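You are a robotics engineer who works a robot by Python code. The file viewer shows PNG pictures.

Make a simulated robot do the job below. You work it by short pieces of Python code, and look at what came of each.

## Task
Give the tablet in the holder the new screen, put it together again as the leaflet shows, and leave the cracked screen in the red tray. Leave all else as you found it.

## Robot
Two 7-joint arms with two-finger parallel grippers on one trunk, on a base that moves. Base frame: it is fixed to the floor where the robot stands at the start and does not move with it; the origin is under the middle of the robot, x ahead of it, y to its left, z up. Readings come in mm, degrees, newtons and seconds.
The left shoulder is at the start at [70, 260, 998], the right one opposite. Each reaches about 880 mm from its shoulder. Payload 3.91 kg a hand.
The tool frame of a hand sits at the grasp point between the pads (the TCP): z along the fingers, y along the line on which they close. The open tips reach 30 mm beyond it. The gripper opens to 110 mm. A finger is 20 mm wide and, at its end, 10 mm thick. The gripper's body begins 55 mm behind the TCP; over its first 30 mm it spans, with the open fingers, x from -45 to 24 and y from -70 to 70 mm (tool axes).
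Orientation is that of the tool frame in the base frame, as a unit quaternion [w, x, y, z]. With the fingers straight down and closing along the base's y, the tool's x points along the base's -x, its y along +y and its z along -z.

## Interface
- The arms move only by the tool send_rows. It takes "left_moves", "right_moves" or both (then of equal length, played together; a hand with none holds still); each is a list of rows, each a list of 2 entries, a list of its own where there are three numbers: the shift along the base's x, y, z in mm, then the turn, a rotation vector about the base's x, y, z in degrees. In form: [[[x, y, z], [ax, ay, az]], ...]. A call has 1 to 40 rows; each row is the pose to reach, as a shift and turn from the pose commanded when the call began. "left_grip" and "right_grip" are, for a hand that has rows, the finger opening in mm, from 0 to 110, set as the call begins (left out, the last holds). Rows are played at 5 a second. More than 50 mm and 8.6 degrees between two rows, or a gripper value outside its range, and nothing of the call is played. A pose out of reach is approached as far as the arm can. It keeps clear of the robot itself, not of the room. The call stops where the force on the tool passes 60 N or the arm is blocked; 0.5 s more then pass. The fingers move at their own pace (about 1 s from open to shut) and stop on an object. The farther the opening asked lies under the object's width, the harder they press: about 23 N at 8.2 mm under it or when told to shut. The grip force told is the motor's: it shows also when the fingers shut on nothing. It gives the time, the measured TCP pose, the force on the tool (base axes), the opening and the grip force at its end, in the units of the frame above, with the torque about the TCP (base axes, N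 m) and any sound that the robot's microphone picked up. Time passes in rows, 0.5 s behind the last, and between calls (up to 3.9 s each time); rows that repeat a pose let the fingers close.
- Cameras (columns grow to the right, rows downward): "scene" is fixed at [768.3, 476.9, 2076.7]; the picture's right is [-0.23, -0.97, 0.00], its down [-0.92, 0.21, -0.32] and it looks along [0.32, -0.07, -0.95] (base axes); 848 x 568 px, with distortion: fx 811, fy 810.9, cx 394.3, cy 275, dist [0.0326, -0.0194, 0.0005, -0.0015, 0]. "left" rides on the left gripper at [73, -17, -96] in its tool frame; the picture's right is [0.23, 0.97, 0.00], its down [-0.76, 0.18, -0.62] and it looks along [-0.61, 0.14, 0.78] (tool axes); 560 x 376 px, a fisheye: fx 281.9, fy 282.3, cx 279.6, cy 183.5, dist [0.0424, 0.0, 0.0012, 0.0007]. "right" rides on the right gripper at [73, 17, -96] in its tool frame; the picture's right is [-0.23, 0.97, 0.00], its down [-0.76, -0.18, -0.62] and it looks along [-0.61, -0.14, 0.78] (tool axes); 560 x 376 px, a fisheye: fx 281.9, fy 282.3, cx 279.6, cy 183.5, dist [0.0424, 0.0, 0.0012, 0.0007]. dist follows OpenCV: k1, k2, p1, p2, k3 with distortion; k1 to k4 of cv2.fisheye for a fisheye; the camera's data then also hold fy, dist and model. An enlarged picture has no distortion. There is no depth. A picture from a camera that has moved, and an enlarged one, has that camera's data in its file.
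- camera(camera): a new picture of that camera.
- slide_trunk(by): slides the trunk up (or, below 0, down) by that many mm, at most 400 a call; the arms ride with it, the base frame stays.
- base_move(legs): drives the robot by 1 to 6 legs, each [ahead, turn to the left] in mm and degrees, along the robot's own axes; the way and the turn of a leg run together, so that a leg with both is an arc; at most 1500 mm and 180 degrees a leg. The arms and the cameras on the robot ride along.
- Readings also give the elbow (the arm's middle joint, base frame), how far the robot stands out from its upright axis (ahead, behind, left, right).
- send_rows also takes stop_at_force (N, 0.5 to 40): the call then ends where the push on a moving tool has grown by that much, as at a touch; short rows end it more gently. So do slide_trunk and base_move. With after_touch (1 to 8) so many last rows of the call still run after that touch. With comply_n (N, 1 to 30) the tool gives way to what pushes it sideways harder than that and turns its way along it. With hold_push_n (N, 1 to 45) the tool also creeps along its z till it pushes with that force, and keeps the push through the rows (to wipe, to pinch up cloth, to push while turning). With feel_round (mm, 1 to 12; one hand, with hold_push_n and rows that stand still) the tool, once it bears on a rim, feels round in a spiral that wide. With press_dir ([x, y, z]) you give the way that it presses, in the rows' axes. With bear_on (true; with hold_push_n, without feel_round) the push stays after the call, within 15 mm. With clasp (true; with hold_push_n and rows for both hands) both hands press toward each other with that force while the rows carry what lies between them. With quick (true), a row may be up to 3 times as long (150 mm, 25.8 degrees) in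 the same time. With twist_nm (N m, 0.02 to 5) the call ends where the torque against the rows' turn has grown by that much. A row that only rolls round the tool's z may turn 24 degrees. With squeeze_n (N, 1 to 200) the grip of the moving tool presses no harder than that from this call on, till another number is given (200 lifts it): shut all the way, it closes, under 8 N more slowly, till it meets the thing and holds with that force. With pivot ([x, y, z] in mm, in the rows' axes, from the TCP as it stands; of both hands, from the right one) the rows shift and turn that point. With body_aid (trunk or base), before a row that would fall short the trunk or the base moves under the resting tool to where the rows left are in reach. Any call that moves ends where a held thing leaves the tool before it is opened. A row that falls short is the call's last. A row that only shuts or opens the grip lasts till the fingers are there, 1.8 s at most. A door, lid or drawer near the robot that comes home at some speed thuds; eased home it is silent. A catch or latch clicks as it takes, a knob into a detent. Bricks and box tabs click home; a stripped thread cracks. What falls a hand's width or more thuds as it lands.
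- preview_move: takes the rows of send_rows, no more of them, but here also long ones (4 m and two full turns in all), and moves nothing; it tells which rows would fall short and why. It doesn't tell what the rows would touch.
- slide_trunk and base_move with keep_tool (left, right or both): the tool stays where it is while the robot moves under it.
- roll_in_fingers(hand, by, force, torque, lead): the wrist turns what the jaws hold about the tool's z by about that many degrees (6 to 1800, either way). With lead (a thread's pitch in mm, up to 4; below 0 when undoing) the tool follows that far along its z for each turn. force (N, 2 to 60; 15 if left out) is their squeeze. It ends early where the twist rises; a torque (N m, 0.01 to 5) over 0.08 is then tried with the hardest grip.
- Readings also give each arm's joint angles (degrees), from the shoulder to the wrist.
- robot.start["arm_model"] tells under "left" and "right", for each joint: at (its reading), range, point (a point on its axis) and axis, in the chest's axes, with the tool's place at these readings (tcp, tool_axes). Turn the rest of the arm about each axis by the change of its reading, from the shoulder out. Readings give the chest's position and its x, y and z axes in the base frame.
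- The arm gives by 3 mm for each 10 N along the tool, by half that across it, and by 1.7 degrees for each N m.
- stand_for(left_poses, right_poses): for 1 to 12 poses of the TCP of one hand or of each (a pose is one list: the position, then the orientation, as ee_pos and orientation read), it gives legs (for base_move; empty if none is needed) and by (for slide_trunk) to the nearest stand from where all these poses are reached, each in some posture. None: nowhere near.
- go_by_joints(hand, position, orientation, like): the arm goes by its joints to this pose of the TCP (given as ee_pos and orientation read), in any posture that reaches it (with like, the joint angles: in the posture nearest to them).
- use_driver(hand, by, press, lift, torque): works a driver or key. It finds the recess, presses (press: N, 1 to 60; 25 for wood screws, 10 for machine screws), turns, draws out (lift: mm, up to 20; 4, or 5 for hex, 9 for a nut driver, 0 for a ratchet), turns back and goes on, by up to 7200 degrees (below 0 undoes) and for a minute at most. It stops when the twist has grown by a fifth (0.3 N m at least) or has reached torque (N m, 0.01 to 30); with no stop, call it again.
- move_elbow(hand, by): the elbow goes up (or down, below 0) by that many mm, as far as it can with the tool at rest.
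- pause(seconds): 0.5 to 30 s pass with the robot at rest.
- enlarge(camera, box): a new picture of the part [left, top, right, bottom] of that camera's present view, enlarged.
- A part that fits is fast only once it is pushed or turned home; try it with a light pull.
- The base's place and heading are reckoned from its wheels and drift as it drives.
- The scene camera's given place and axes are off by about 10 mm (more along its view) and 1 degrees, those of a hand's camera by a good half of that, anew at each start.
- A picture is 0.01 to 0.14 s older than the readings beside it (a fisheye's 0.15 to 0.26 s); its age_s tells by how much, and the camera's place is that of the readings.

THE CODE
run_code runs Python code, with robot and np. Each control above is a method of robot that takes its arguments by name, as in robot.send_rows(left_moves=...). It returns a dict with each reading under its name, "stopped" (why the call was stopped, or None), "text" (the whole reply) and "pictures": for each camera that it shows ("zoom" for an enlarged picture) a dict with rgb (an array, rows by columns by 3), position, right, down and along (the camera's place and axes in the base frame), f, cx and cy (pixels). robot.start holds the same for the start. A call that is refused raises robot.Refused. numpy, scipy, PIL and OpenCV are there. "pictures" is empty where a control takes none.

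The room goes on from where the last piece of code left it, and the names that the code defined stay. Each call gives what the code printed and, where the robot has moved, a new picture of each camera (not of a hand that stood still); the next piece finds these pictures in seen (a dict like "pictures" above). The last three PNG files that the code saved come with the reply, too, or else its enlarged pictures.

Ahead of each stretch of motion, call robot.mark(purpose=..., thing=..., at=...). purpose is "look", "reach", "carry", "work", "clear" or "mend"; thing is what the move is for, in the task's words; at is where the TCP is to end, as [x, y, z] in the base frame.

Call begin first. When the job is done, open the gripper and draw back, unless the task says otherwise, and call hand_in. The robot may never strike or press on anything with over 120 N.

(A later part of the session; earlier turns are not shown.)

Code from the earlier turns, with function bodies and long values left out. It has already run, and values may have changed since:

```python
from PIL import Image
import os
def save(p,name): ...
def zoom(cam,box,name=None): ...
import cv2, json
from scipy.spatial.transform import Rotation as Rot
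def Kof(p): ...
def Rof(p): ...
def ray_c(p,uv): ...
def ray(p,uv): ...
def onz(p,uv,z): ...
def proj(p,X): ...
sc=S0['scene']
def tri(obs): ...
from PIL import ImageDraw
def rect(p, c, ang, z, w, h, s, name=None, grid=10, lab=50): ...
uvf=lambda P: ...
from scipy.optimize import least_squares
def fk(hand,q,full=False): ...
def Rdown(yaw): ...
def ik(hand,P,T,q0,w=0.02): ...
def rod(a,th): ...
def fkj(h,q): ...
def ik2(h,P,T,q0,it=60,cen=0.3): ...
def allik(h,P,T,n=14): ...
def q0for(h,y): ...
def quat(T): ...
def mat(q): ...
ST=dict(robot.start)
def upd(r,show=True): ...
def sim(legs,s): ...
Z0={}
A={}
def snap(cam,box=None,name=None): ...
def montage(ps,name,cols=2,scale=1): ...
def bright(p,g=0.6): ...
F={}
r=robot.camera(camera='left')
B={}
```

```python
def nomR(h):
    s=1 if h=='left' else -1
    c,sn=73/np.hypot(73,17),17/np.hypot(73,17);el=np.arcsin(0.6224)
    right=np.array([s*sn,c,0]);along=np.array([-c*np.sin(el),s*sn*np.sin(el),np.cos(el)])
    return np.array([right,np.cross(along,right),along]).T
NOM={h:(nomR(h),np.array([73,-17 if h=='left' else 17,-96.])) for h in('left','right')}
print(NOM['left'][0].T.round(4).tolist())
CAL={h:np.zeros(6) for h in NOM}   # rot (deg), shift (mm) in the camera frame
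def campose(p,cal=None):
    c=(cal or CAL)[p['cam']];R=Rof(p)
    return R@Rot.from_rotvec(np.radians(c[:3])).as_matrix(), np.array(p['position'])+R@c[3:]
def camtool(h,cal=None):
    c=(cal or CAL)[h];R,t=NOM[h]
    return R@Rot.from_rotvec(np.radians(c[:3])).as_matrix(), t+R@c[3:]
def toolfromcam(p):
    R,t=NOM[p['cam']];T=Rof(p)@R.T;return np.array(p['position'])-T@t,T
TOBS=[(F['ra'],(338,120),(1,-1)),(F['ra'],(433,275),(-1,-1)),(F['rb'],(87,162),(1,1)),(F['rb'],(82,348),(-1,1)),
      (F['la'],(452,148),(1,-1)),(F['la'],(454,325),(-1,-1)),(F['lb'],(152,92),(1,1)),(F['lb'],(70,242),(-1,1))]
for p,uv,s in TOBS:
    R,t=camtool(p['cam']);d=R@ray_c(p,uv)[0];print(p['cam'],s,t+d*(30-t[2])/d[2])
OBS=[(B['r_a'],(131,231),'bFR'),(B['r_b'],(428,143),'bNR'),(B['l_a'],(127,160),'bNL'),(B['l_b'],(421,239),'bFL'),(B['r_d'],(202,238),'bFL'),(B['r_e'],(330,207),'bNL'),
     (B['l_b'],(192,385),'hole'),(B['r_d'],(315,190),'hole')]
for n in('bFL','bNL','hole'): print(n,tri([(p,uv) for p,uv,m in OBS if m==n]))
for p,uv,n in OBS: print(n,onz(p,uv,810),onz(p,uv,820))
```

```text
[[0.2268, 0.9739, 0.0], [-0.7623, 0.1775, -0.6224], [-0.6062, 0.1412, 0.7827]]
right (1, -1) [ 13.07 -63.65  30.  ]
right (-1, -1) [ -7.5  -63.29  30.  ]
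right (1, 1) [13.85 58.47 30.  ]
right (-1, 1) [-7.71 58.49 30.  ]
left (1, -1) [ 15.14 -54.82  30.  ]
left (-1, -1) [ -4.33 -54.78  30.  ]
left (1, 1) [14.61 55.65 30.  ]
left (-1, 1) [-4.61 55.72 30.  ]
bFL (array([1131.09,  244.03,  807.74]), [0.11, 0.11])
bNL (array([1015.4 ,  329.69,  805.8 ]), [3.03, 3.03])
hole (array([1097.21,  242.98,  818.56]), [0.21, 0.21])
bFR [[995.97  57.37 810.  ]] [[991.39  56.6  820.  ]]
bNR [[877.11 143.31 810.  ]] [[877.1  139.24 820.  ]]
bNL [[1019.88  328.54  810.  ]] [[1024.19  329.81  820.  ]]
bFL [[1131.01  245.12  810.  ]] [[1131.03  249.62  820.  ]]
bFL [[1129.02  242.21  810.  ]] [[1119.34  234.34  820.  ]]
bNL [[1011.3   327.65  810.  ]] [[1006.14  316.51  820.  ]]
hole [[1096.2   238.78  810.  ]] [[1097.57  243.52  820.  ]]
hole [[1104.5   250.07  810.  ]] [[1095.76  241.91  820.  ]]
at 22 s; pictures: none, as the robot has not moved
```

```python
def key(p): return (p['cam'],tuple(np.round(p['position'],1)))
LM={}
def BA(OBS,TOBS,extra=None,sp=0.4,sr=0.08,verbose=True):
    global PAD,SHOT
    names=sorted({n for _,_,n in OBS});keys=sorted({key(p) for p,_,_ in OBS})
    X0=[]
    for n in names:
        if n in LM: X0.append(LM[n])
        else:
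            p,uv,_=[o for o in OBS if o[2]==n][0];X0.append(onz(p,uv,812)[0])
    X0=np.array(X0)
    rc=[ray_c(p,uv)[0] for p,uv,_ in OBS];Rs=[Rof(p) for p,_,_ in OBS];tc=[ray_c(p,uv)[0] for p,uv,_ in TOBS]
    def un(x):
        return {'left':x[:6],'right':x[6:12]},x[12:14],dict(zip(names,x[14:14+3*len(names)].reshape(-1,3))),dict(zip(keys,x[14+3*len(names):].reshape(-1,6)))
    def f(x,parts=False):
        cal,pad,L,sh=un(x);r1=[];r2=[]
        Rc={h:Rot.from_rotvec(np.radians(cal[h][:3])).as_matrix() for h in cal}
        Rk={k:Rot.from_rotvec(np.radians(sh[k][:3])).as_matrix() for k in sh}
        for (p,uv,n),d,R in zip(OBS,rc,Rs):
            h=p['cam'];k=key(p);o=p['position']+R@cal[h][3:]+sh[k][3:];c=(Rk[k]@R@Rc[h]).T@(L[n]-o)
            r1.append((c/np.linalg.norm(c)-d)/0.0007)
        for (p,uv,s),d in zip(TOBS,tc):
            h=p['cam'];R,t=NOM[h];X=np.array([s[0]*pad[0],s[1]*(p['w']/2+pad[1]),30]);c=(R@Rc[h]).T@(X-t-R@cal[h][3:])
            r2.append((c/np.linalg.norm(c)-d)/0.0015)
        pr=[x[:3]/.7,x[3:6]/7,x[6:9]/.7,x[9:12]/7,[(pad[0]-9.7)/.5,(pad[1]-.3)/.5],(np.array(list(sh.values()))/([sr]*3+[sp]*3)).ravel(),(x[14:14+3*len(names)]-X0.ravel())/200]
        ex=extra(L) if extra else []
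        if parts: return np.array(r1),np.array(r2),ex
        return np.concatenate([np.ravel(r1),np.ravel(r2),*pr,ex])
    x0=np.r_[CAL['left'],CAL['right'],9.7,.3,X0.ravel(),np.zeros(6*len(keys))]
    s=least_squares(f,x0);cal,PAD,L,SHOT=un(s.x);CAL.update(cal);LM.update(L)
    if verbose:
        r1,r2,ex=f(s.x,True);sd=np.sqrt(np.diag(np.linalg.inv(s.jac.T@s.jac)))
        print('cal',cal,'pad',PAD,'\nsd',sd[:14]);print('res',np.linalg.norm(r1,axis=1).round(1),np.linalg.norm(r2,axis=1).round(1),np.round(ex,1))
        for k in SHOT: print(k[0],np.array(k[1]),SHOT[k])
def ex1(L):
    b=[L[n] for n in('bFL','bNL','bFR','bNR')]
    return np.r_[[(q[2]-b[0][2])/.1 for q in b[1:]],(b[0]-b[1]-b[2]+b[3])[:2]/.1,np.dot(b[0]-b[1],b[0]-b[2])/200/.1]
BA(OBS,TOBS,ex1);print(LM)
print(np.linalg.norm(LM['bFL']-LM['bNL']),np.linalg.norm(LM['bFL']-LM['bFR']),np.degrees(np.arctan2(*(LM['bFL']-LM['bFR'])[[1,0]]))-90)
```

```text
cal {'left': array([-0.22, -0.12, -0.35, -1.1 ,  3.52,  2.03]), 'right': array([-0.45, -0.39,  0.25,  3.75, -1.22, 14.25])} pad [9.7  0.55] 
sd [0.57 0.34 0.15 1.02 1.47 1.27 0.21 0.2  0.11 0.57 0.53 1.16 0.12 0.48]
res [0.9 0.8 1.  0.9 0.5 0.6 0.  0.1] [0.5 1.7 0.1 1.1 0.4 1.1 0.5 0.7] [-0.4  0.2 -0.  -0.4 -0.   0.1]
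left [1131.4  361.4 1068.5] [ 0.    0.03  0.05 -0.05  0.03  0.24]
right [ 876.7   37.3 1070.6] [ 0.01  0.03 -0.06  0.05 -0.03 -0.24]
{'bFL': array([1127.08,  241.15,  809.69]), 'bFR': array([996.59,  64.17, 809.7 ]), 'bNL': array([1014.31,  324.29,  809.65]), 'bNR': array([883.78, 147.31, 809.68]), 'hole': array([1093.5 ,  239.8 ,  820.89])}
140.10238176266924 219.8896058137405 -36.40280968592632
at 22 s; pictures: none, as the robot has not moved
```

```python
WO=np.mean([LM[n] for n in('bFL','bNL','bFR','bNR')],0)*[1,1,0];WA=-36.4
RW=Rot.from_euler('z',WA,degrees=True).as_matrix()
toW=lambda P:(np.array(P,float)-WO)@RW
toB=lambda P:np.array(P,float)@RW.T+WO
def cp(p):
    # picture with corrected pose, in the work frame
    q=dict(p)
    if p.get('cam','scene')=='scene':
        R,o=SCN
    else:
        R,o=campose(p);R=RW.T@R;o=toW(o)
    q['right'],q['down'],q['along']=R.T;q['position']=o;return q
def W(p,uv,z): return onz(cp(p),uv,z)
def Wp(p,X): return proj(cp(p),X)
def triW(obs): return tri([(cp(p),uv) for p,uv in obs])
def plan(p,c,z,w,h,s,name=None,g=1,grid=5,lab=10):
    q=cp(p)
    if g!=1:q['rgb']=bright(p,g)
    rect(q,c,0,z,w,h,s,'_t.png',grid,lab);im=np.array(Image.open('_t.png'));os.remove('_t.png')
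    if name:Image.fromarray(im).save(name)
    return im
# scene camera from the bolts etc.
for k in('r1','r2'):A[k]['cam']='right'
A['l1']['cam']='left'
plan(A['r1'],(0,-80),820.9,100,180,5,'a.png');plan(A['l1'],(0,80),820.9,100,180,5,'b.png')
print(toW(ST['left_ee_pos']),toW(ST['right_ee_pos']),toW(ST['chest position']))
print('fence R',W(B['r_c'],(527,153),813),W(B['r_a'],(393,178),813))
```

```text
[ 16.98 134.98 974.7 ] [   7.47 -129.33  974.  ] [-391.06  -97.02 1138.5 ]
fence R [[ -35.77 -108.7   813.  ]] [[  35.57 -108.53  813.  ]]
at 22 s; pictures: a.png, b.png
```

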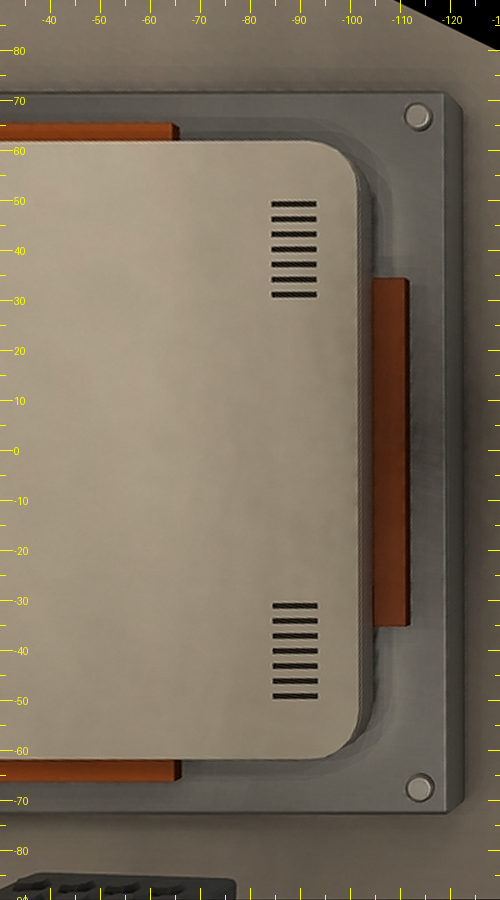

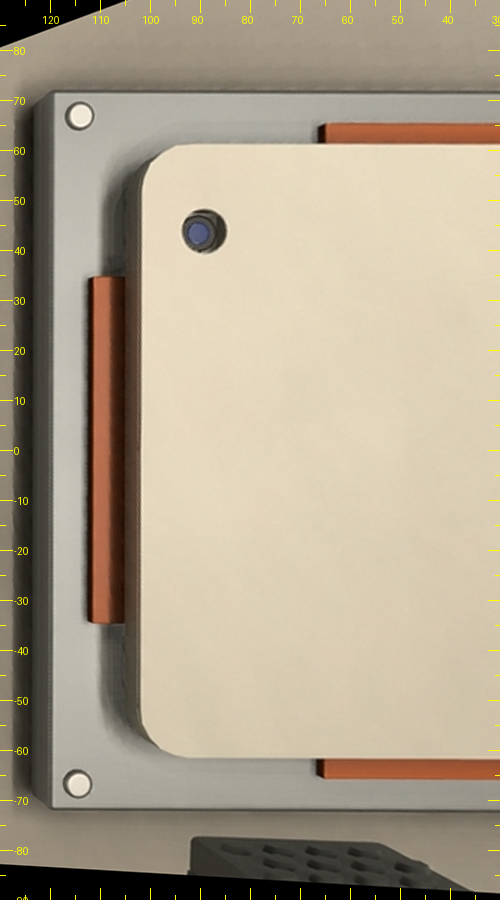

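```python
C={}
C['r_rail']=snap('right',[170,0,380,100]);C['r_rail2']=snap('right',[0,0,180,140]);C['r_mid']=snap('right',[110,95,270,265])
C['l_scr']=snap('left',[165,0,345,90]);C['l_rail']=snap('left',[330,0,480,150]);C['l_mid']=snap('left',[300,90,450,250]);C['l_tray']=snap('left',[400,100,560,250])
montage([C[k] for k in('r_rail','r_rail2','r_mid')],'a.png',3);montage([C[k] for k in('l_scr','l_rail','l_mid')],'b.png',3)
save(Z0['all'],'c.png')
```

```text
at 22 s; pictures: a.png, b.png, c.png
```

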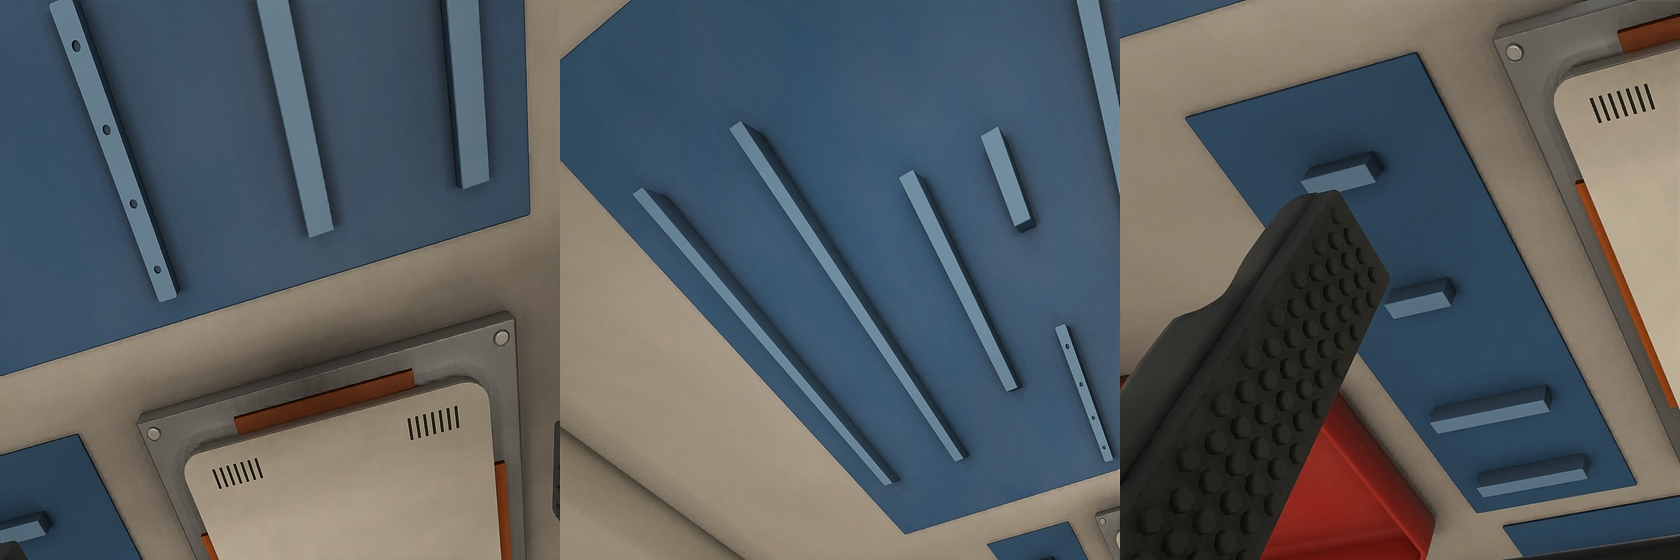

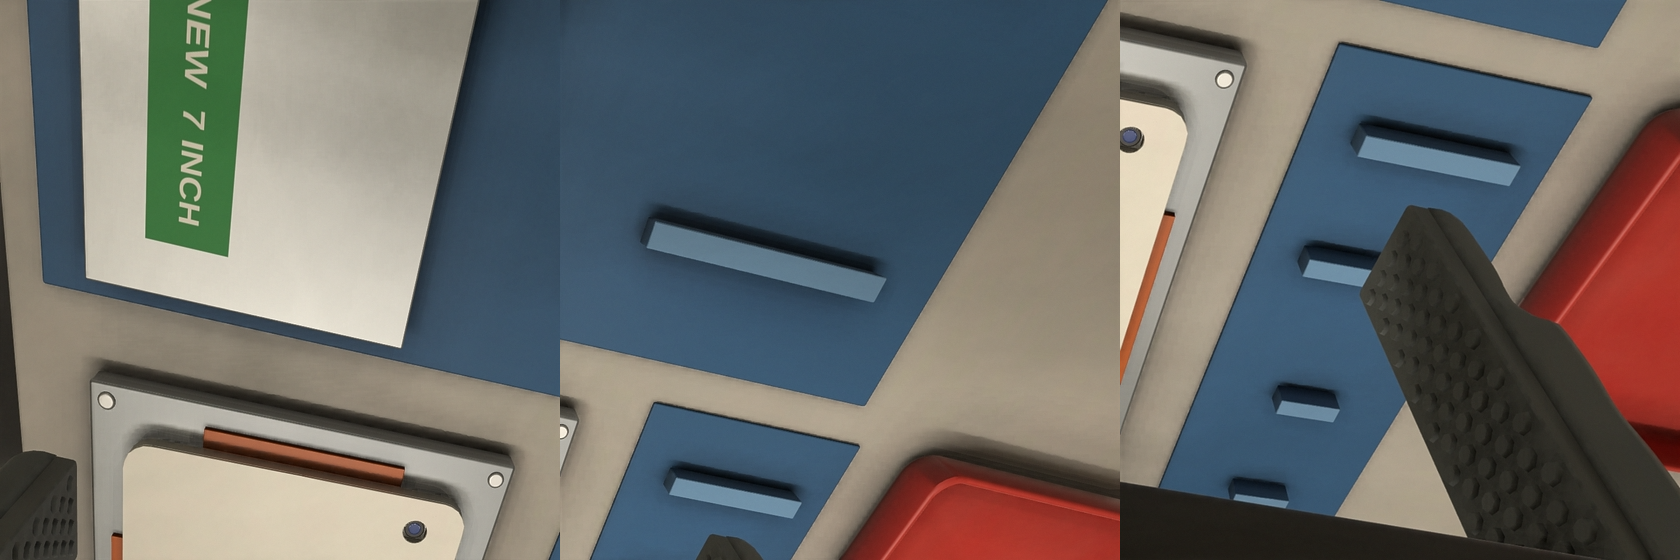

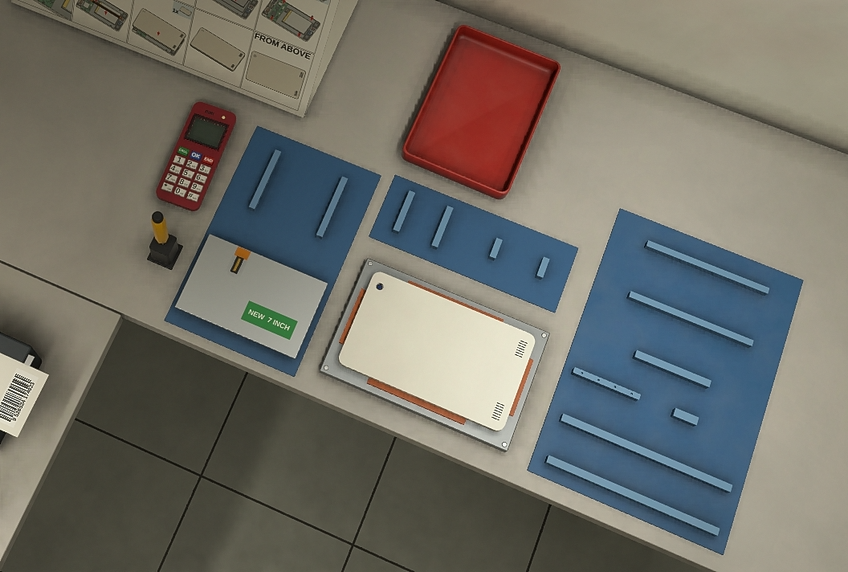

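```python
OBS+=[(C['l_mid'],(219,43),'mNL'),(C['l_mid'],(472,96),'mFL'),(C['r_mid'],(517,485),'mNL'),(C['r_mid'],(357,513),'mFL'),(C['r_mid'],(297,53),'mNR'),(C['r_mid'],(66,117),'mFR'),
 (C['r_rail'],(530,213),'rNL'),(C['r_rail2'],(345,533),'rFL'),(C['l_scr'],(43,283),'lNR'),(C['l_rail'],(305,405),'lFR')]
def ex2(L): return np.r_[ex1(L),[(L[n][2]-L['mNL'][2])/.3 for n in('mFL','mNR','mFR','rNL','rFL','lNR','lFR')]]
BA(OBS,TOBS,ex2)
for n in LM: print(n,toW(LM[n]))
SO=[(Z0['tab'],uv,n) for uv,n in [((245,47),'bFL'),((699,235),'bFR'),((596,521),'bNR'),((129,320),'bNL'),((269,108),'hole')]]+[(Z0['all'],uv,n) for uv,n in [((395,176),'mFL'),((578,248),'mFR'),((556,311),'mNR'),((369,236),'mNL'),((527,469),'rNL'),((620,208),'rFL'),((381,175),'lFR'),((295,375),'lNR')]]
Rs0=RW.T@Rof(sc);os0=toW(sc['position'])
def fs(x):
    R=Rot.from_rotvec(np.radians(x[:3])).as_matrix()@Rs0;o=os0+x[3:];r=[]
    for p,uv,n in SO:
        c=R.T@(toW(LM[n])-o);r.append((c/np.linalg.norm(c)-ray_c(p,uv)[0])*1300/(.3 if n[0] in'bh' else .8))
    return np.r_[np.ravel(r),x[:3]/1.5,x[3:]/20]
s=least_squares(fs,np.zeros(6));print(s.x,np.abs(s.fun).max())
SCN=(Rot.from_rotvec(np.radians(s.x[:3])).as_matrix()@Rs0,os0+s.x[3:])
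plan(Z0['all'],(150,0),810,860,540,1.5,'a.png',grid=10,lab=50);
```

```text
cal {'left': array([-0.16,  0.09, -0.27, -1.73,  3.67,  2.04]), 'right': array([-0.28, -0.39,  0.25,  3.75, -0.85, 14.3 ])} pad [9.69 0.56] 
sd [0.57 0.29 0.14 0.88 1.46 1.27 0.18 0.2  0.1  0.55 0.46 1.16 0.12 0.48]
res [1.  0.9 0.9 0.7 0.8 0.7 0.3 0.4 0.2 0.3 0.3 0.4 0.  0.  0.  0.  0.  0. ] [0.4 1.8 0.1 1.2 0.6 0.9 0.3 0.6] [-0.4  0.2  0.  -0.5  0.   0.1 -0.   0.   0.   0.   0.   0.   0. ]
left [1131.4  361.4 1068.5] [ 0.    0.04  0.03 -0.15  0.11  0.3 ]
right [ 876.7   37.3 1070.6] [ 0.01  0.03 -0.08  0.15 -0.11 -0.3 ]
bFL [ 70.53 109.81 808.75]
bFR [  70.39 -110.1   808.77]
bNL [-69.98 109.9  808.71]
bNR [ -70.16 -110.05  808.75]
hole [ 44.16  88.75 820.05]
lFR [187.4  140.15 797.94]
lNR [-92.67 140.16 797.94]
mFL [195.07 124.66 797.94]
mFR [ 195.75 -115.06  797.94]
mNL [105.48 124.62 797.94]
mNR [ 105.9  -114.77  797.94]
rFL [ 266.01 -146.62  797.94]
rNL [ -85.12 -145.93  797.94]
[  0.79  -0.09   0.76 -15.25  -0.95   9.13] 2.153164570295688
at 22 s; pictures: a.png
```

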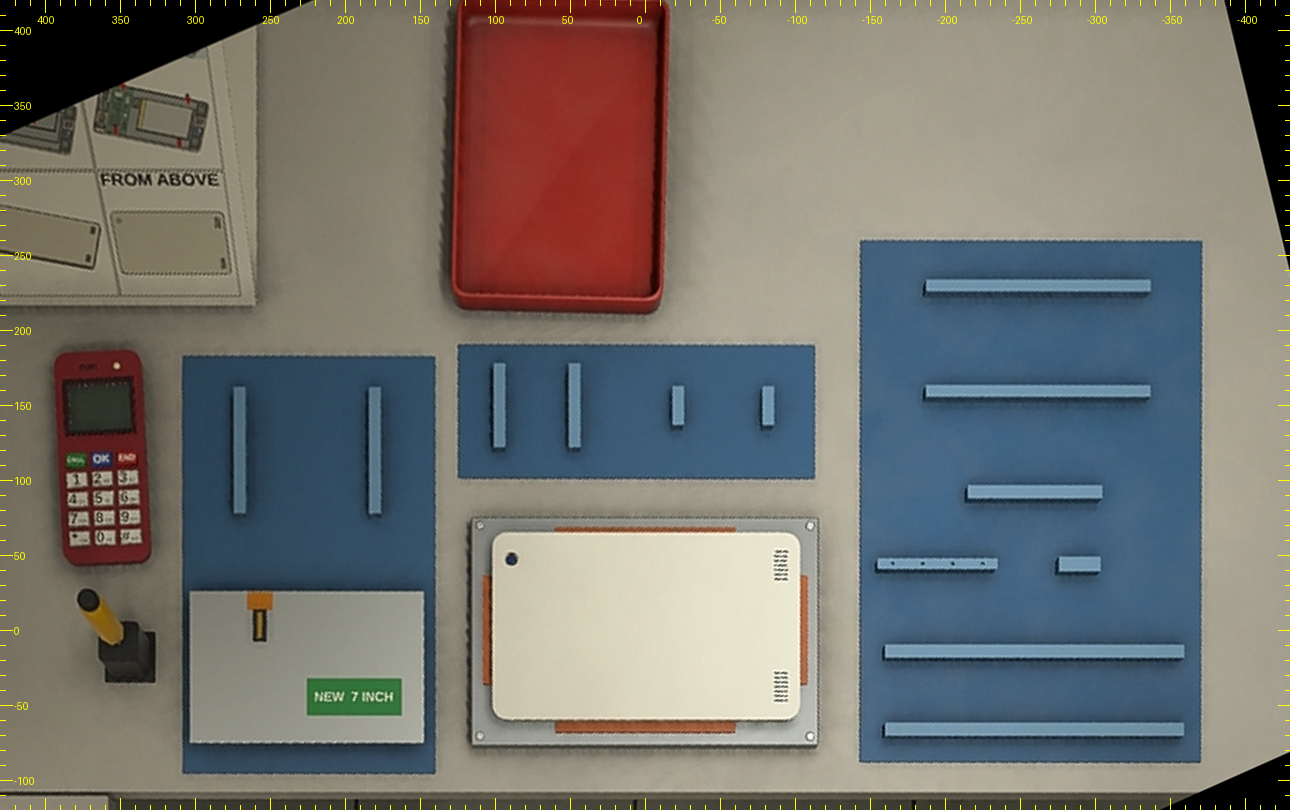

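```python
def pose(h): return toW(ST[h+'_ee_pos']),RW.T@mat(ST[h+'_orientation'])
def ypr(T):
    # yaw of a down-pointing tool, and the lean of its z about work x, y (deg)
    D=T@np.diag([-1.,1,-1]);yaw=np.degrees(np.arctan2(D[1,0]-D[0,1],D[0,0]+D[1,1]))
    return np.r_[yaw,np.degrees(Rot.from_matrix(T@Rdown(yaw).T).as_rotvec())[:2]]
def Rt(yaw,rx=0,ry=0): return Rot.from_rotvec(np.radians([rx,ry,0])).as_matrix()@Rdown(yaw)
def path(P0,T0,way,step=35,rstep=7.0,n=None,blend=0):
    # way: list of (P,T); returns poses along the polyline with eased ends and rounded corners
    Ps=[np.array(P0,float)]+[np.array(w[0],float) for w in way];Ts=[T0]
    for w in way:Ts.append(Ts[-1] if w[1] is None else w[1])
    rv=[Rot.from_matrix(Ts[i+1]@Ts[i].T).as_rotvec() for i in range(len(way))]
    L=np.array([max(np.linalg.norm(Ps[i+1]-Ps[i])/(way[i][2] if len(way[i])>2 else step),np.degrees(np.linalg.norm(rv[i]))/rstep,1e-3) for i in range(len(way))]);cum=np.r_[0,np.cumsum(L)]
    if n is None:n=int(np.ceil(cum[-1]))+1
    v=np.ones(n)
    if n>2:v[0]=.5;v[-1]=.5
    ss=np.cumsum(v)/v.sum()*cum[-1];out=[]
    for s in ss:
        i=min(np.searchsorted(cum,s-1e-9)-1,len(way)-1);i=max(i,0);t=(s-cum[i])/L[i]
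        out.append((Ps[i]+(Ps[i+1]-Ps[i])*t,Rot.from_rotvec(rv[i]*t).as_matrix()@Ts[i]))
    return out
def rows_of(P0,T0,poses):
    return [[[round(float(x),3) for x in RW@(P-P0)],[round(float(x),3) for x in RW@np.degrees(Rot.from_matrix(T@T0.T).as_rotvec())]] for P,T in poses]
def rel(rows): # rows given in work axes
    return [[[float(x) for x in RW@np.array(r[0],float)],[float(x) for x in RW@np.array(r[1] if len(r)>1 else [0,0,0],float)]] for r in rows]
def stat(r=None,hands=('left','right')):
    if r is not None:
        ex=[l for l in r['text'].split('\n') if not any(l.startswith(k) for k in('left_','right_','clock','trunk','robot x','stands out','chest'))]
        print('t',r.get('clock'),'stopped:',r['stopped'],ex)
    for h in hands:
        P,T=pose(h);print(h,'P',P,'ypr',ypr(T),'F',np.array(ST[h+'_ft_force'])@RW,'M',np.array(ST[h+'_ft_torque'])@RW,'w',ST[h+'_grip_width'],'gf',ST[h+'_gripper_force'],'q',np.round(ST[h+'_joint angles']).astype(int).tolist())
def send(**kw):
    r=upd(robot.send_rows(**kw),False);stat(r,[h for h in('left','right') if h+'_moves' in kw]);return r
def plan_rows(left=None,right=None,step=35,rstep=7.0,hold=0):
    ws={h:w for h,w in(('left',left),('right',right)) if w}
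    n=max(len(path(*pose(h),w,step,rstep)) for h,w in ws.items());kw={}
    for h,w in ws.items():
        ps=path(*pose(h),w,step,rstep,n);kw[h+'_moves']=rows_of(*pose(h),ps+[ps[-1]]*hold)
    return kw
def move(left=None,right=None,step=35,rstep=7.0,hold=0,**kw):
    return send(**plan_rows(left,right,step,rstep,hold),**kw)
def mark(purpose,thing,P): robot.mark(purpose=purpose,thing=thing,at=[round(float(x),1) for x in toB(P)])
stat()
wl=[([0,120,860],Rt(-90,-2))];wr=[([0,-120,860],Rt(90,2))]
print(Rt(-90,-2)[:,2],Rt(90,2)[:,2])
print(robot.preview_move(**plan_rows(wl,wr))['text'])
mark('reach','back cover',wl[0][0])
r=move(wl,wr,step=25,left_grip=66,right_grip=66)
```

```text
left P [ 16.98 134.98 974.7 ] ypr [-92.06   0.     0.  ] F [0.08 0.56 0.8 ] M [ 0.03 -0.01  0.01] w 110.0 gf 0.1 q [126, 37, -116, 134, -68, 18, 94]
right P [   7.47 -129.33  974.  ] ypr [88.1   0.15  0.05] F [ 0.12  0.34 -0.1 ] M [-0.04 -0.02 -0.01] w 110.0 gf 0.1 q [119, 3, -104, 116, -66, 20, 114]
[ 0.   -0.03 -1.  ] [ 0.    0.03 -1.  ]
every row is in reach
t 23.9 stopped: None ["left joints allow a turn about the tool's z of: [270.0, -70.0]", "right joints allow a turn about the tool's z of: [60.0, -290.0]"]
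left P [ -0.85 122.58 859.5 ] ypr [-89.96  -1.74  -0.15] F [ 0.86  0.01 -0.4 ] M [-0.01  0.01 -0.01] w 65.6 gf 0.0 q [108, 34, -121, 136, -63, -4, 98]
right P [   2.   -118.21  860.5 ] ypr [89.89  1.95  0.04] F [ 0.58 -0.44  0.3 ] M [ 0.02 -0.01 -0.01] w 66.2 gf 0.1 q [106, -1, -112, 115, -62, 4, 112]
at 24 s; pictures: scene, right, left
```

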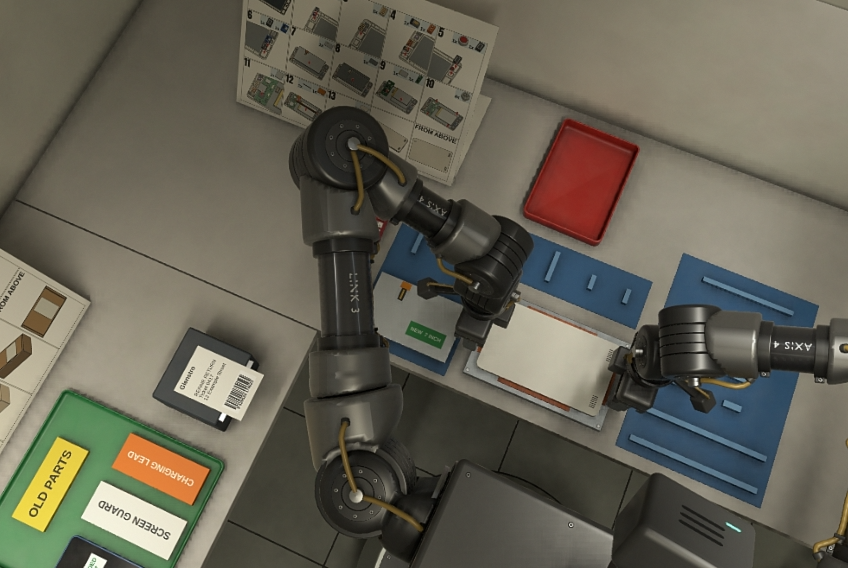

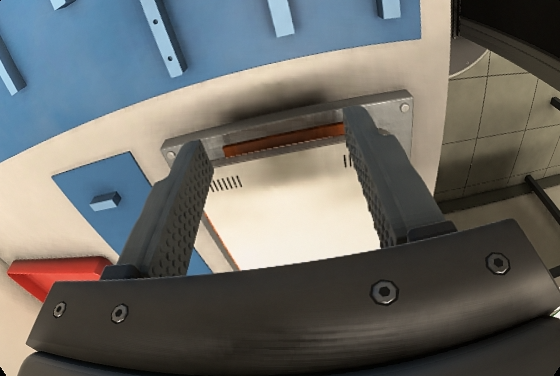

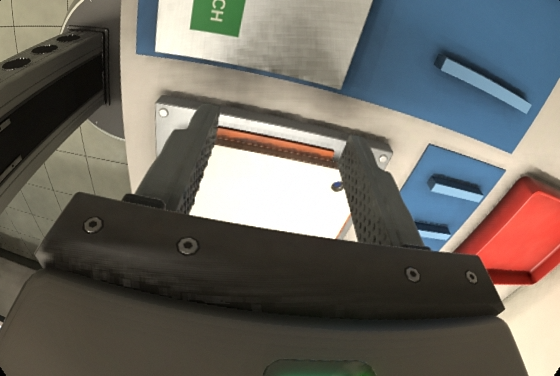

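```python
D={}
D['ra']=snap('right',[150,115,240,205]);D['rb']=snap('right',[330,80,420,170]);D['rc']=snap('right',[215,95,305,185])
D['la']=snap('left',[145,80,235,170]);D['lb']=snap('left',[315,115,405,205]);D['lc']=snap('left',[215,100,305,190])
montage([D[k] for k in('ra','rc','rb')],'a.png',3);montage([D[k] for k in('la','lc','lb')],'b.png',3)
for k in('ra','la'):
    P,T=toolfromcam(D[k]);print(toW(P),ypr(RW.T@T))
```

```text
[   1.11 -118.24  861.39] [89.89  2.01  0.07]
[  0.54 122.78 858.06] [-89.92  -1.79  -0.1 ]
at 24 s; pictures: a.png, b.png
```

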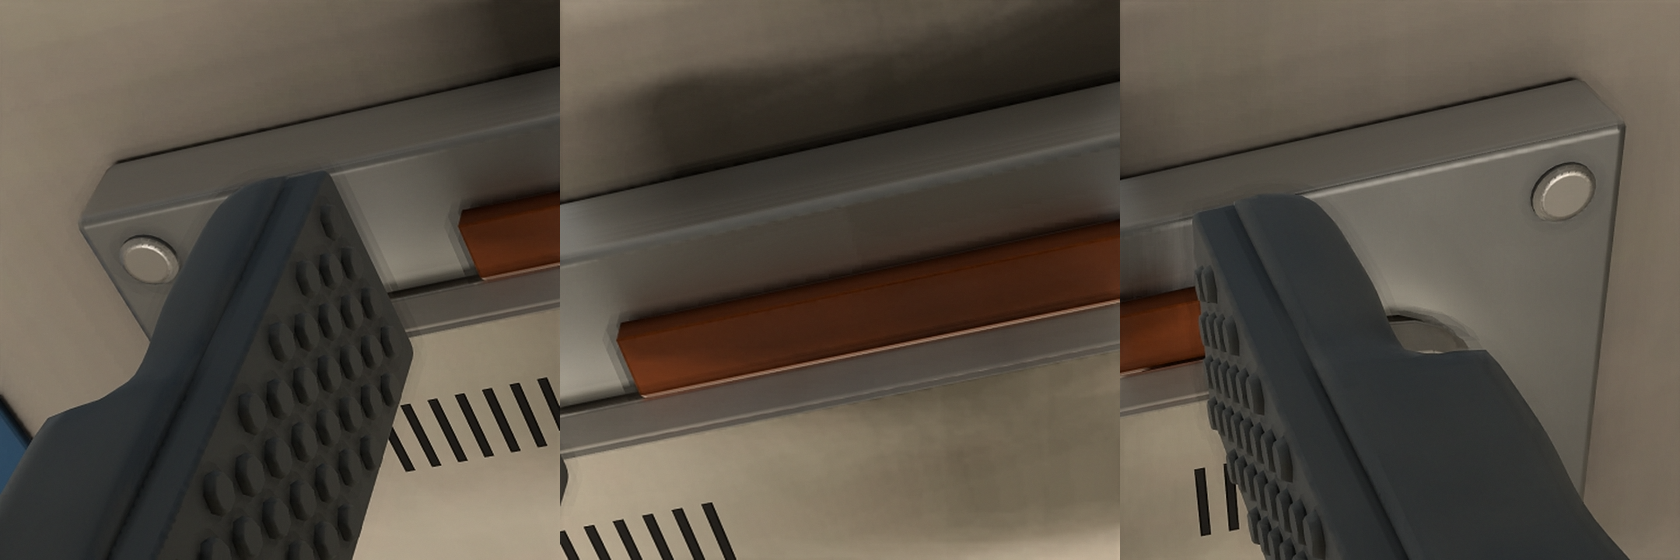

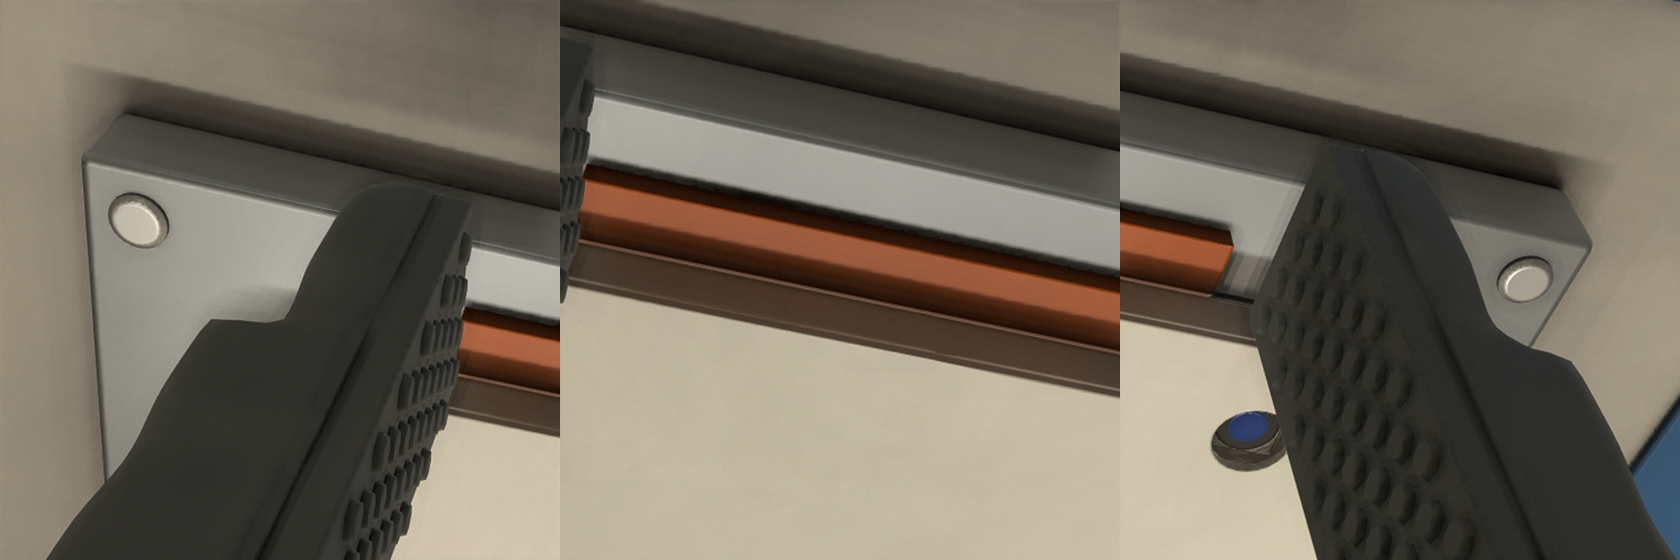

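```python
OBS+=[(D['ra'],(148,260),'bFR'),(D['rb'],(443,192),'bNR'),(D['la'],(138,221),'bNL'),(D['lb'],(405,279),'bFL'),(D['lb'],(129,441),'hole'),
      (B['r_a'],(342,411),'slot1'),(B['r_a'],(488,375),'slot7o'),(B['r_a'],(465,311),'slot7'),(B['r_c'],(25,441),'slot7'),(D['rc'],(151,503),'slot7'),(B['r_b'],(151,385),'slot8'),(D['rb'],(80,468),'slot8')]
OBS=[o for o in OBS if o[2] not in('slot1','slot7o')]
TOBS+=[(D['ra'],(328,171),(1,-1)),(D['ra'],(413,355),(-1,-1)),(D['rb'],(73,213),(1,1)),(D['la'],(470,200),(1,-1)),(D['lb'],(207,146),(1,1)),(D['lb'],(131,322),(-1,1))]
def ex3(L): return np.r_[ex2(L),[(L[n][2]-L['hole'][2])/.1 for n in('slot7','slot8')]]
BA(OBS,TOBS,ex3,sp=.6)
for n in ('bFL','bFR','bNL','bNR','hole','slot7','slot8','mNL'): print(n,toW(LM[n]))
def wall(p,y,xr,zr,s=20):
    xs=np.arange(xr[0],xr[1],1/s);zs=np.arange(zr[1],zr[0],-1/s);X,Z=np.meshgrid(xs,zs)
    uv=Wp(p,np.c_[X.ravel(),np.full(X.size,y),Z.ravel()]).reshape(*X.shape,2).astype(np.float32)
    I=Image.fromarray(cv2.remap(bright(p,.7),uv[...,0],uv[...,1],cv2.INTER_CUBIC));d=ImageDraw.Draw(I)
    for z in range(int(zr[0]),int(zr[1])):
        d.line([(0,(zr[1]-z)*s),(8,(zr[1]-z)*s)],fill='yellow');d.text((10,(zr[1]-z)*s-5),str(z),fill='yellow')
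    return np.array(I)
montage([wall(D['rc'],-101.5,(15,45),(803,825)),wall(D['lb'],101.5,(20,50),(803,825))],'a.png')
```

```text
cal {'left': array([ 0.39,  0.09, -0.22, -1.72,  5.18,  0.97]), 'right': array([-0.35, -0.44,  0.23,  3.83, -0.72, 12.65])} pad [9.83 1.14] 
sd [0.35 0.24 0.11 0.7  0.9  0.74 0.16 0.17 0.09 0.45 0.4  0.67 0.08 0.23]
res [0.6 1.7 0.3 0.4 1.  0.7 0.4 0.7 0.1 0.3 0.1 0.4 0.  0.  0.  0.  0.  0.  1.  1.3 0.4 0.3 0.2 0.5 1.8 1.5 0.3 0.2] [0.9 1.9 0.2 1.1 0.4 0.4 0.5 1.  1.6 0.3 0.8 1.3 0.7 1.5] [-0.3  0.   0.4  0.   0.5 -0.3 -0.1  0.   0.   0.   0.   0.   0.  -0.3 -0. ]
left [1109.9  364.1  951.7] [ 0.01  0.02 -0.01 -0.18  0.52  0.47]
left [1131.4  361.4 1068.5] [ 0.    0.    0.01 -0.11  0.15  0.18]
right [ 876.7   37.3 1070.6] [ 0.05  0.07 -0.16  0.1   0.72 -1.39]
right [877.2  47.1 954.8] [-0.07 -0.06  0.08  0.19 -1.38  0.75]
bFL [ 70.67 111.28 808.01]
bFR [  70.2  -109.86  808.01]
bNL [-70.5  111.61 807.98]
bNR [ -71.   -109.49  808.05]
hole [ 44.13  90.08 819.2 ]
slot7 [ 30.51 -92.86 819.17]
slot8 [-31.9  -92.78 819.2 ]
mNL [105.89 126.25 797.06]
at 24 s; pictures: a.png
```

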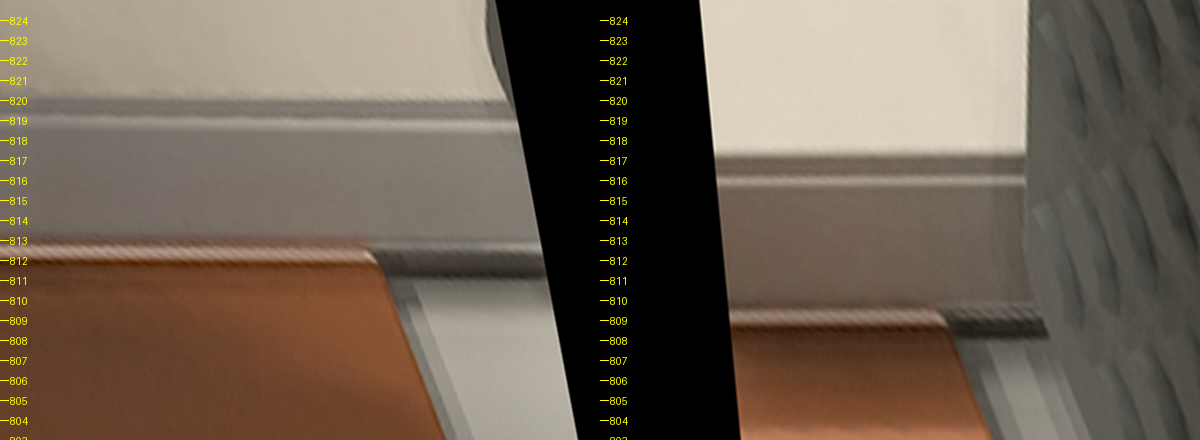

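```python
WO=np.mean([LM[n] for n in('bFL','bNL','bFR','bNR')],0)*[1,1,0]
FIX={}
def cp(p):
    q=dict(p)
    if p.get('cam','scene')=='scene': R,o=SCN
    else:
        R,o=campose(p);R=RW.T@R;o=toW(o);k=key(p)
        if k in FIX: R=FIX[k][0]@R;o=o+FIX[k][1]
        elif k in SHOT: R=RW.T@Rot.from_rotvec(np.radians(SHOT[k][:3])).as_matrix()@RW@R;o=o+SHOT[k][3:]@RW
    q['right'],q['down'],q['along']=R.T;q['position']=o;return q
def tcp(p):
    q=cp(p);R,t=camtool(p['cam']);T=Rof(q)@R.T;return q['position']-T@t,T
s=least_squares(fs,np.zeros(6));SCN=(Rot.from_rotvec(np.radians(s.x[:3])).as_matrix()@Rs0,os0+s.x[3:])
Pl,Pr=tcp(D['la'])[0],tcp(D['ra'])[0];print(Pl,Pr)
dl=np.array([0,114.3,843.3])-Pl;dr=np.array([0,-114.3,843.3])-Pr
mark('reach','back cover',[0,114,843])
fr=[(.15,.2),(.4,.5),(.7,.8),(.9,1),(1,1)]
r=send(left_moves=rel([[dl*[a,a,b]] for a,b in fr]),right_moves=rel([[dr*[a,a,b]] for a,b in fr]),stop_at_force=8)
G={}
G['ra']=snap('right',[150,115,240,205]);G['rb']=snap('right',[320,80,410,170]);G['la']=snap('left',[145,80,235,170]);G['lb']=snap('left',[315,115,405,205])
montage([bright(G[k],.8) for k in('ra','rb','la','lb')],'a.png',2)
for k in('ra','la'):print(tcp(G[k])[0])
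```

```text
[  0.2  122.21 858.51] [   2.27 -120.12  862.15]
t 25.6 stopped: stopped in row 5 (right hand): the force on the tool changed by as much as was asked; the commanded pose now lies on the row's line, as far along as the tool got ["left joints allow a turn about the tool's z of: [270.0, -70.0]", "right joints allow a turn about the tool's z of: [60.0, -290.0]", "stopped in row 5 (right hand): the force on the tool changed by as much as was asked; the commanded pose now lies on the row's line, as far along as the tool got"]
left P [  1.47 114.22 846.1 ] ypr [-89.96  -1.8   -0.25] F [ 0.14 -0.02 -0.1 ] M [-0.02 -0.01  0.  ] w 65.6 gf 0.2 q [106, 33, -121, 134, -63, -6, 99]
right P [  -2.24 -116.    845.3 ] ypr [89.89  2.05 -0.01] F [-0.05 -1.28  2.5 ] M [-0.   -0.01  0.  ] w 66.2 gf 0.2 q [103, -2, -113, 114, -62, 2, 112]
[  -0.98 -116.44  845.19]
[  0.18 113.35 846.14]
at 26 s; pictures: scene, right, left, a.png
```

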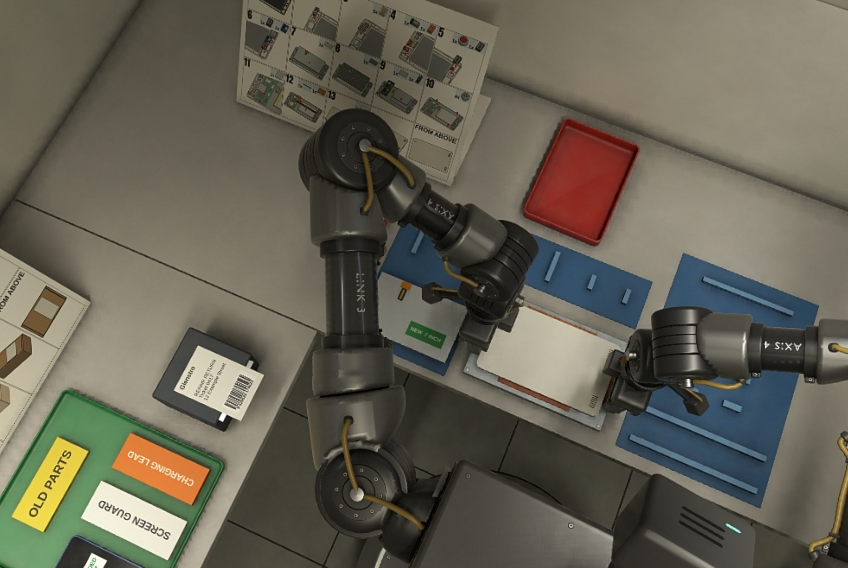

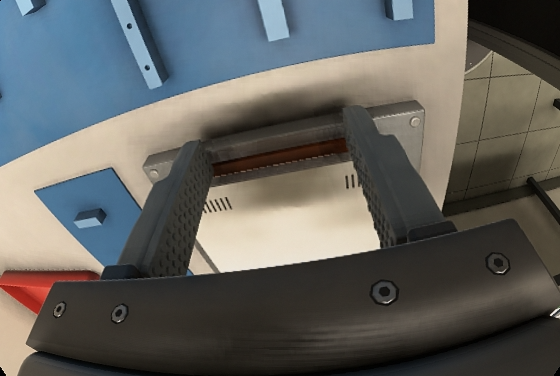

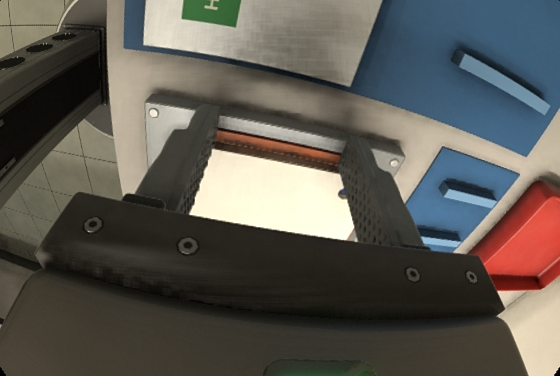

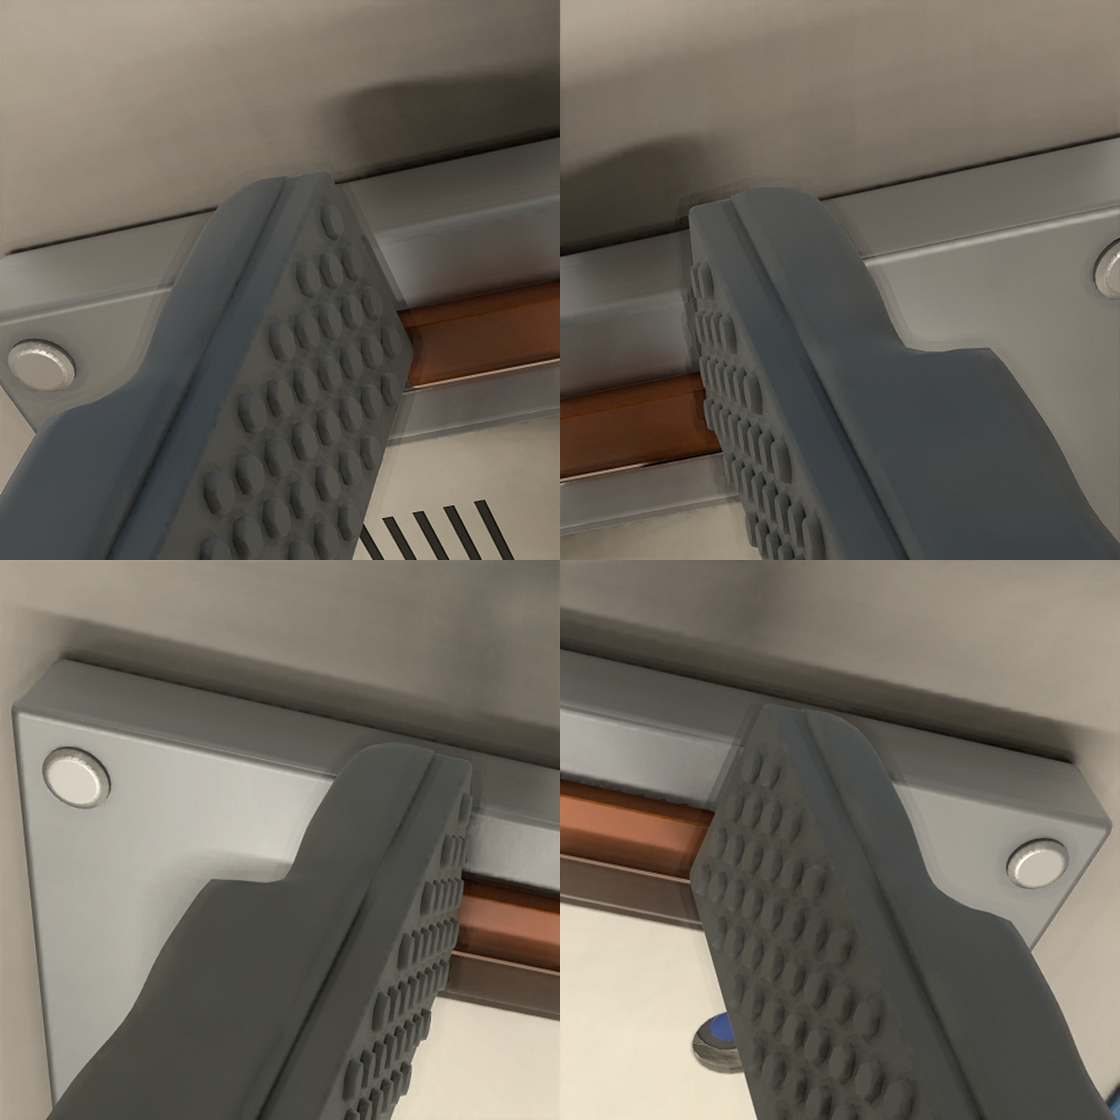

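```python
G['rb2']=snap('right',[370,80,440,150]);G['rc']=snap('right',[240,125,310,195]);G['lc']=snap('left',[245,115,315,185])
def up(p,box,s=4,g=.8):
    a=bright(p,g)[box[1]:box[3],box[0]:box[2]];I=Image.fromarray(a).resize((a.shape[1]*s,a.shape[0]*s),Image.BICUBIC);d=ImageDraw.Draw(I)
    for x in range((box[0]+19)//20*20,box[2],20): d.line([((x-box[0]+.5)*s,0),((x-box[0]+.5)*s,8)],fill='yellow');d.text(((x-box[0])*s-6,9),str(x),fill='yellow')
    for y in range((box[1]+19)//20*20,box[3],20): d.line([(0,(y-box[1]+.5)*s),(8,(y-box[1]+.5)*s)],fill='yellow');d.text((9,(y-box[1])*s-4),str(y),fill='yellow')
    return np.array(I)
montage([up(B['r_a'],[350,150,490,290]),up(D['rc'],[10,300,150,440]),G['rb2'],up(B['l_b'],[90,170,230,310]),up(D['lb'],[30,200,170,340]),G['rc']],'a.png',3)
```

```text
at 26 s; pictures: a.png
```

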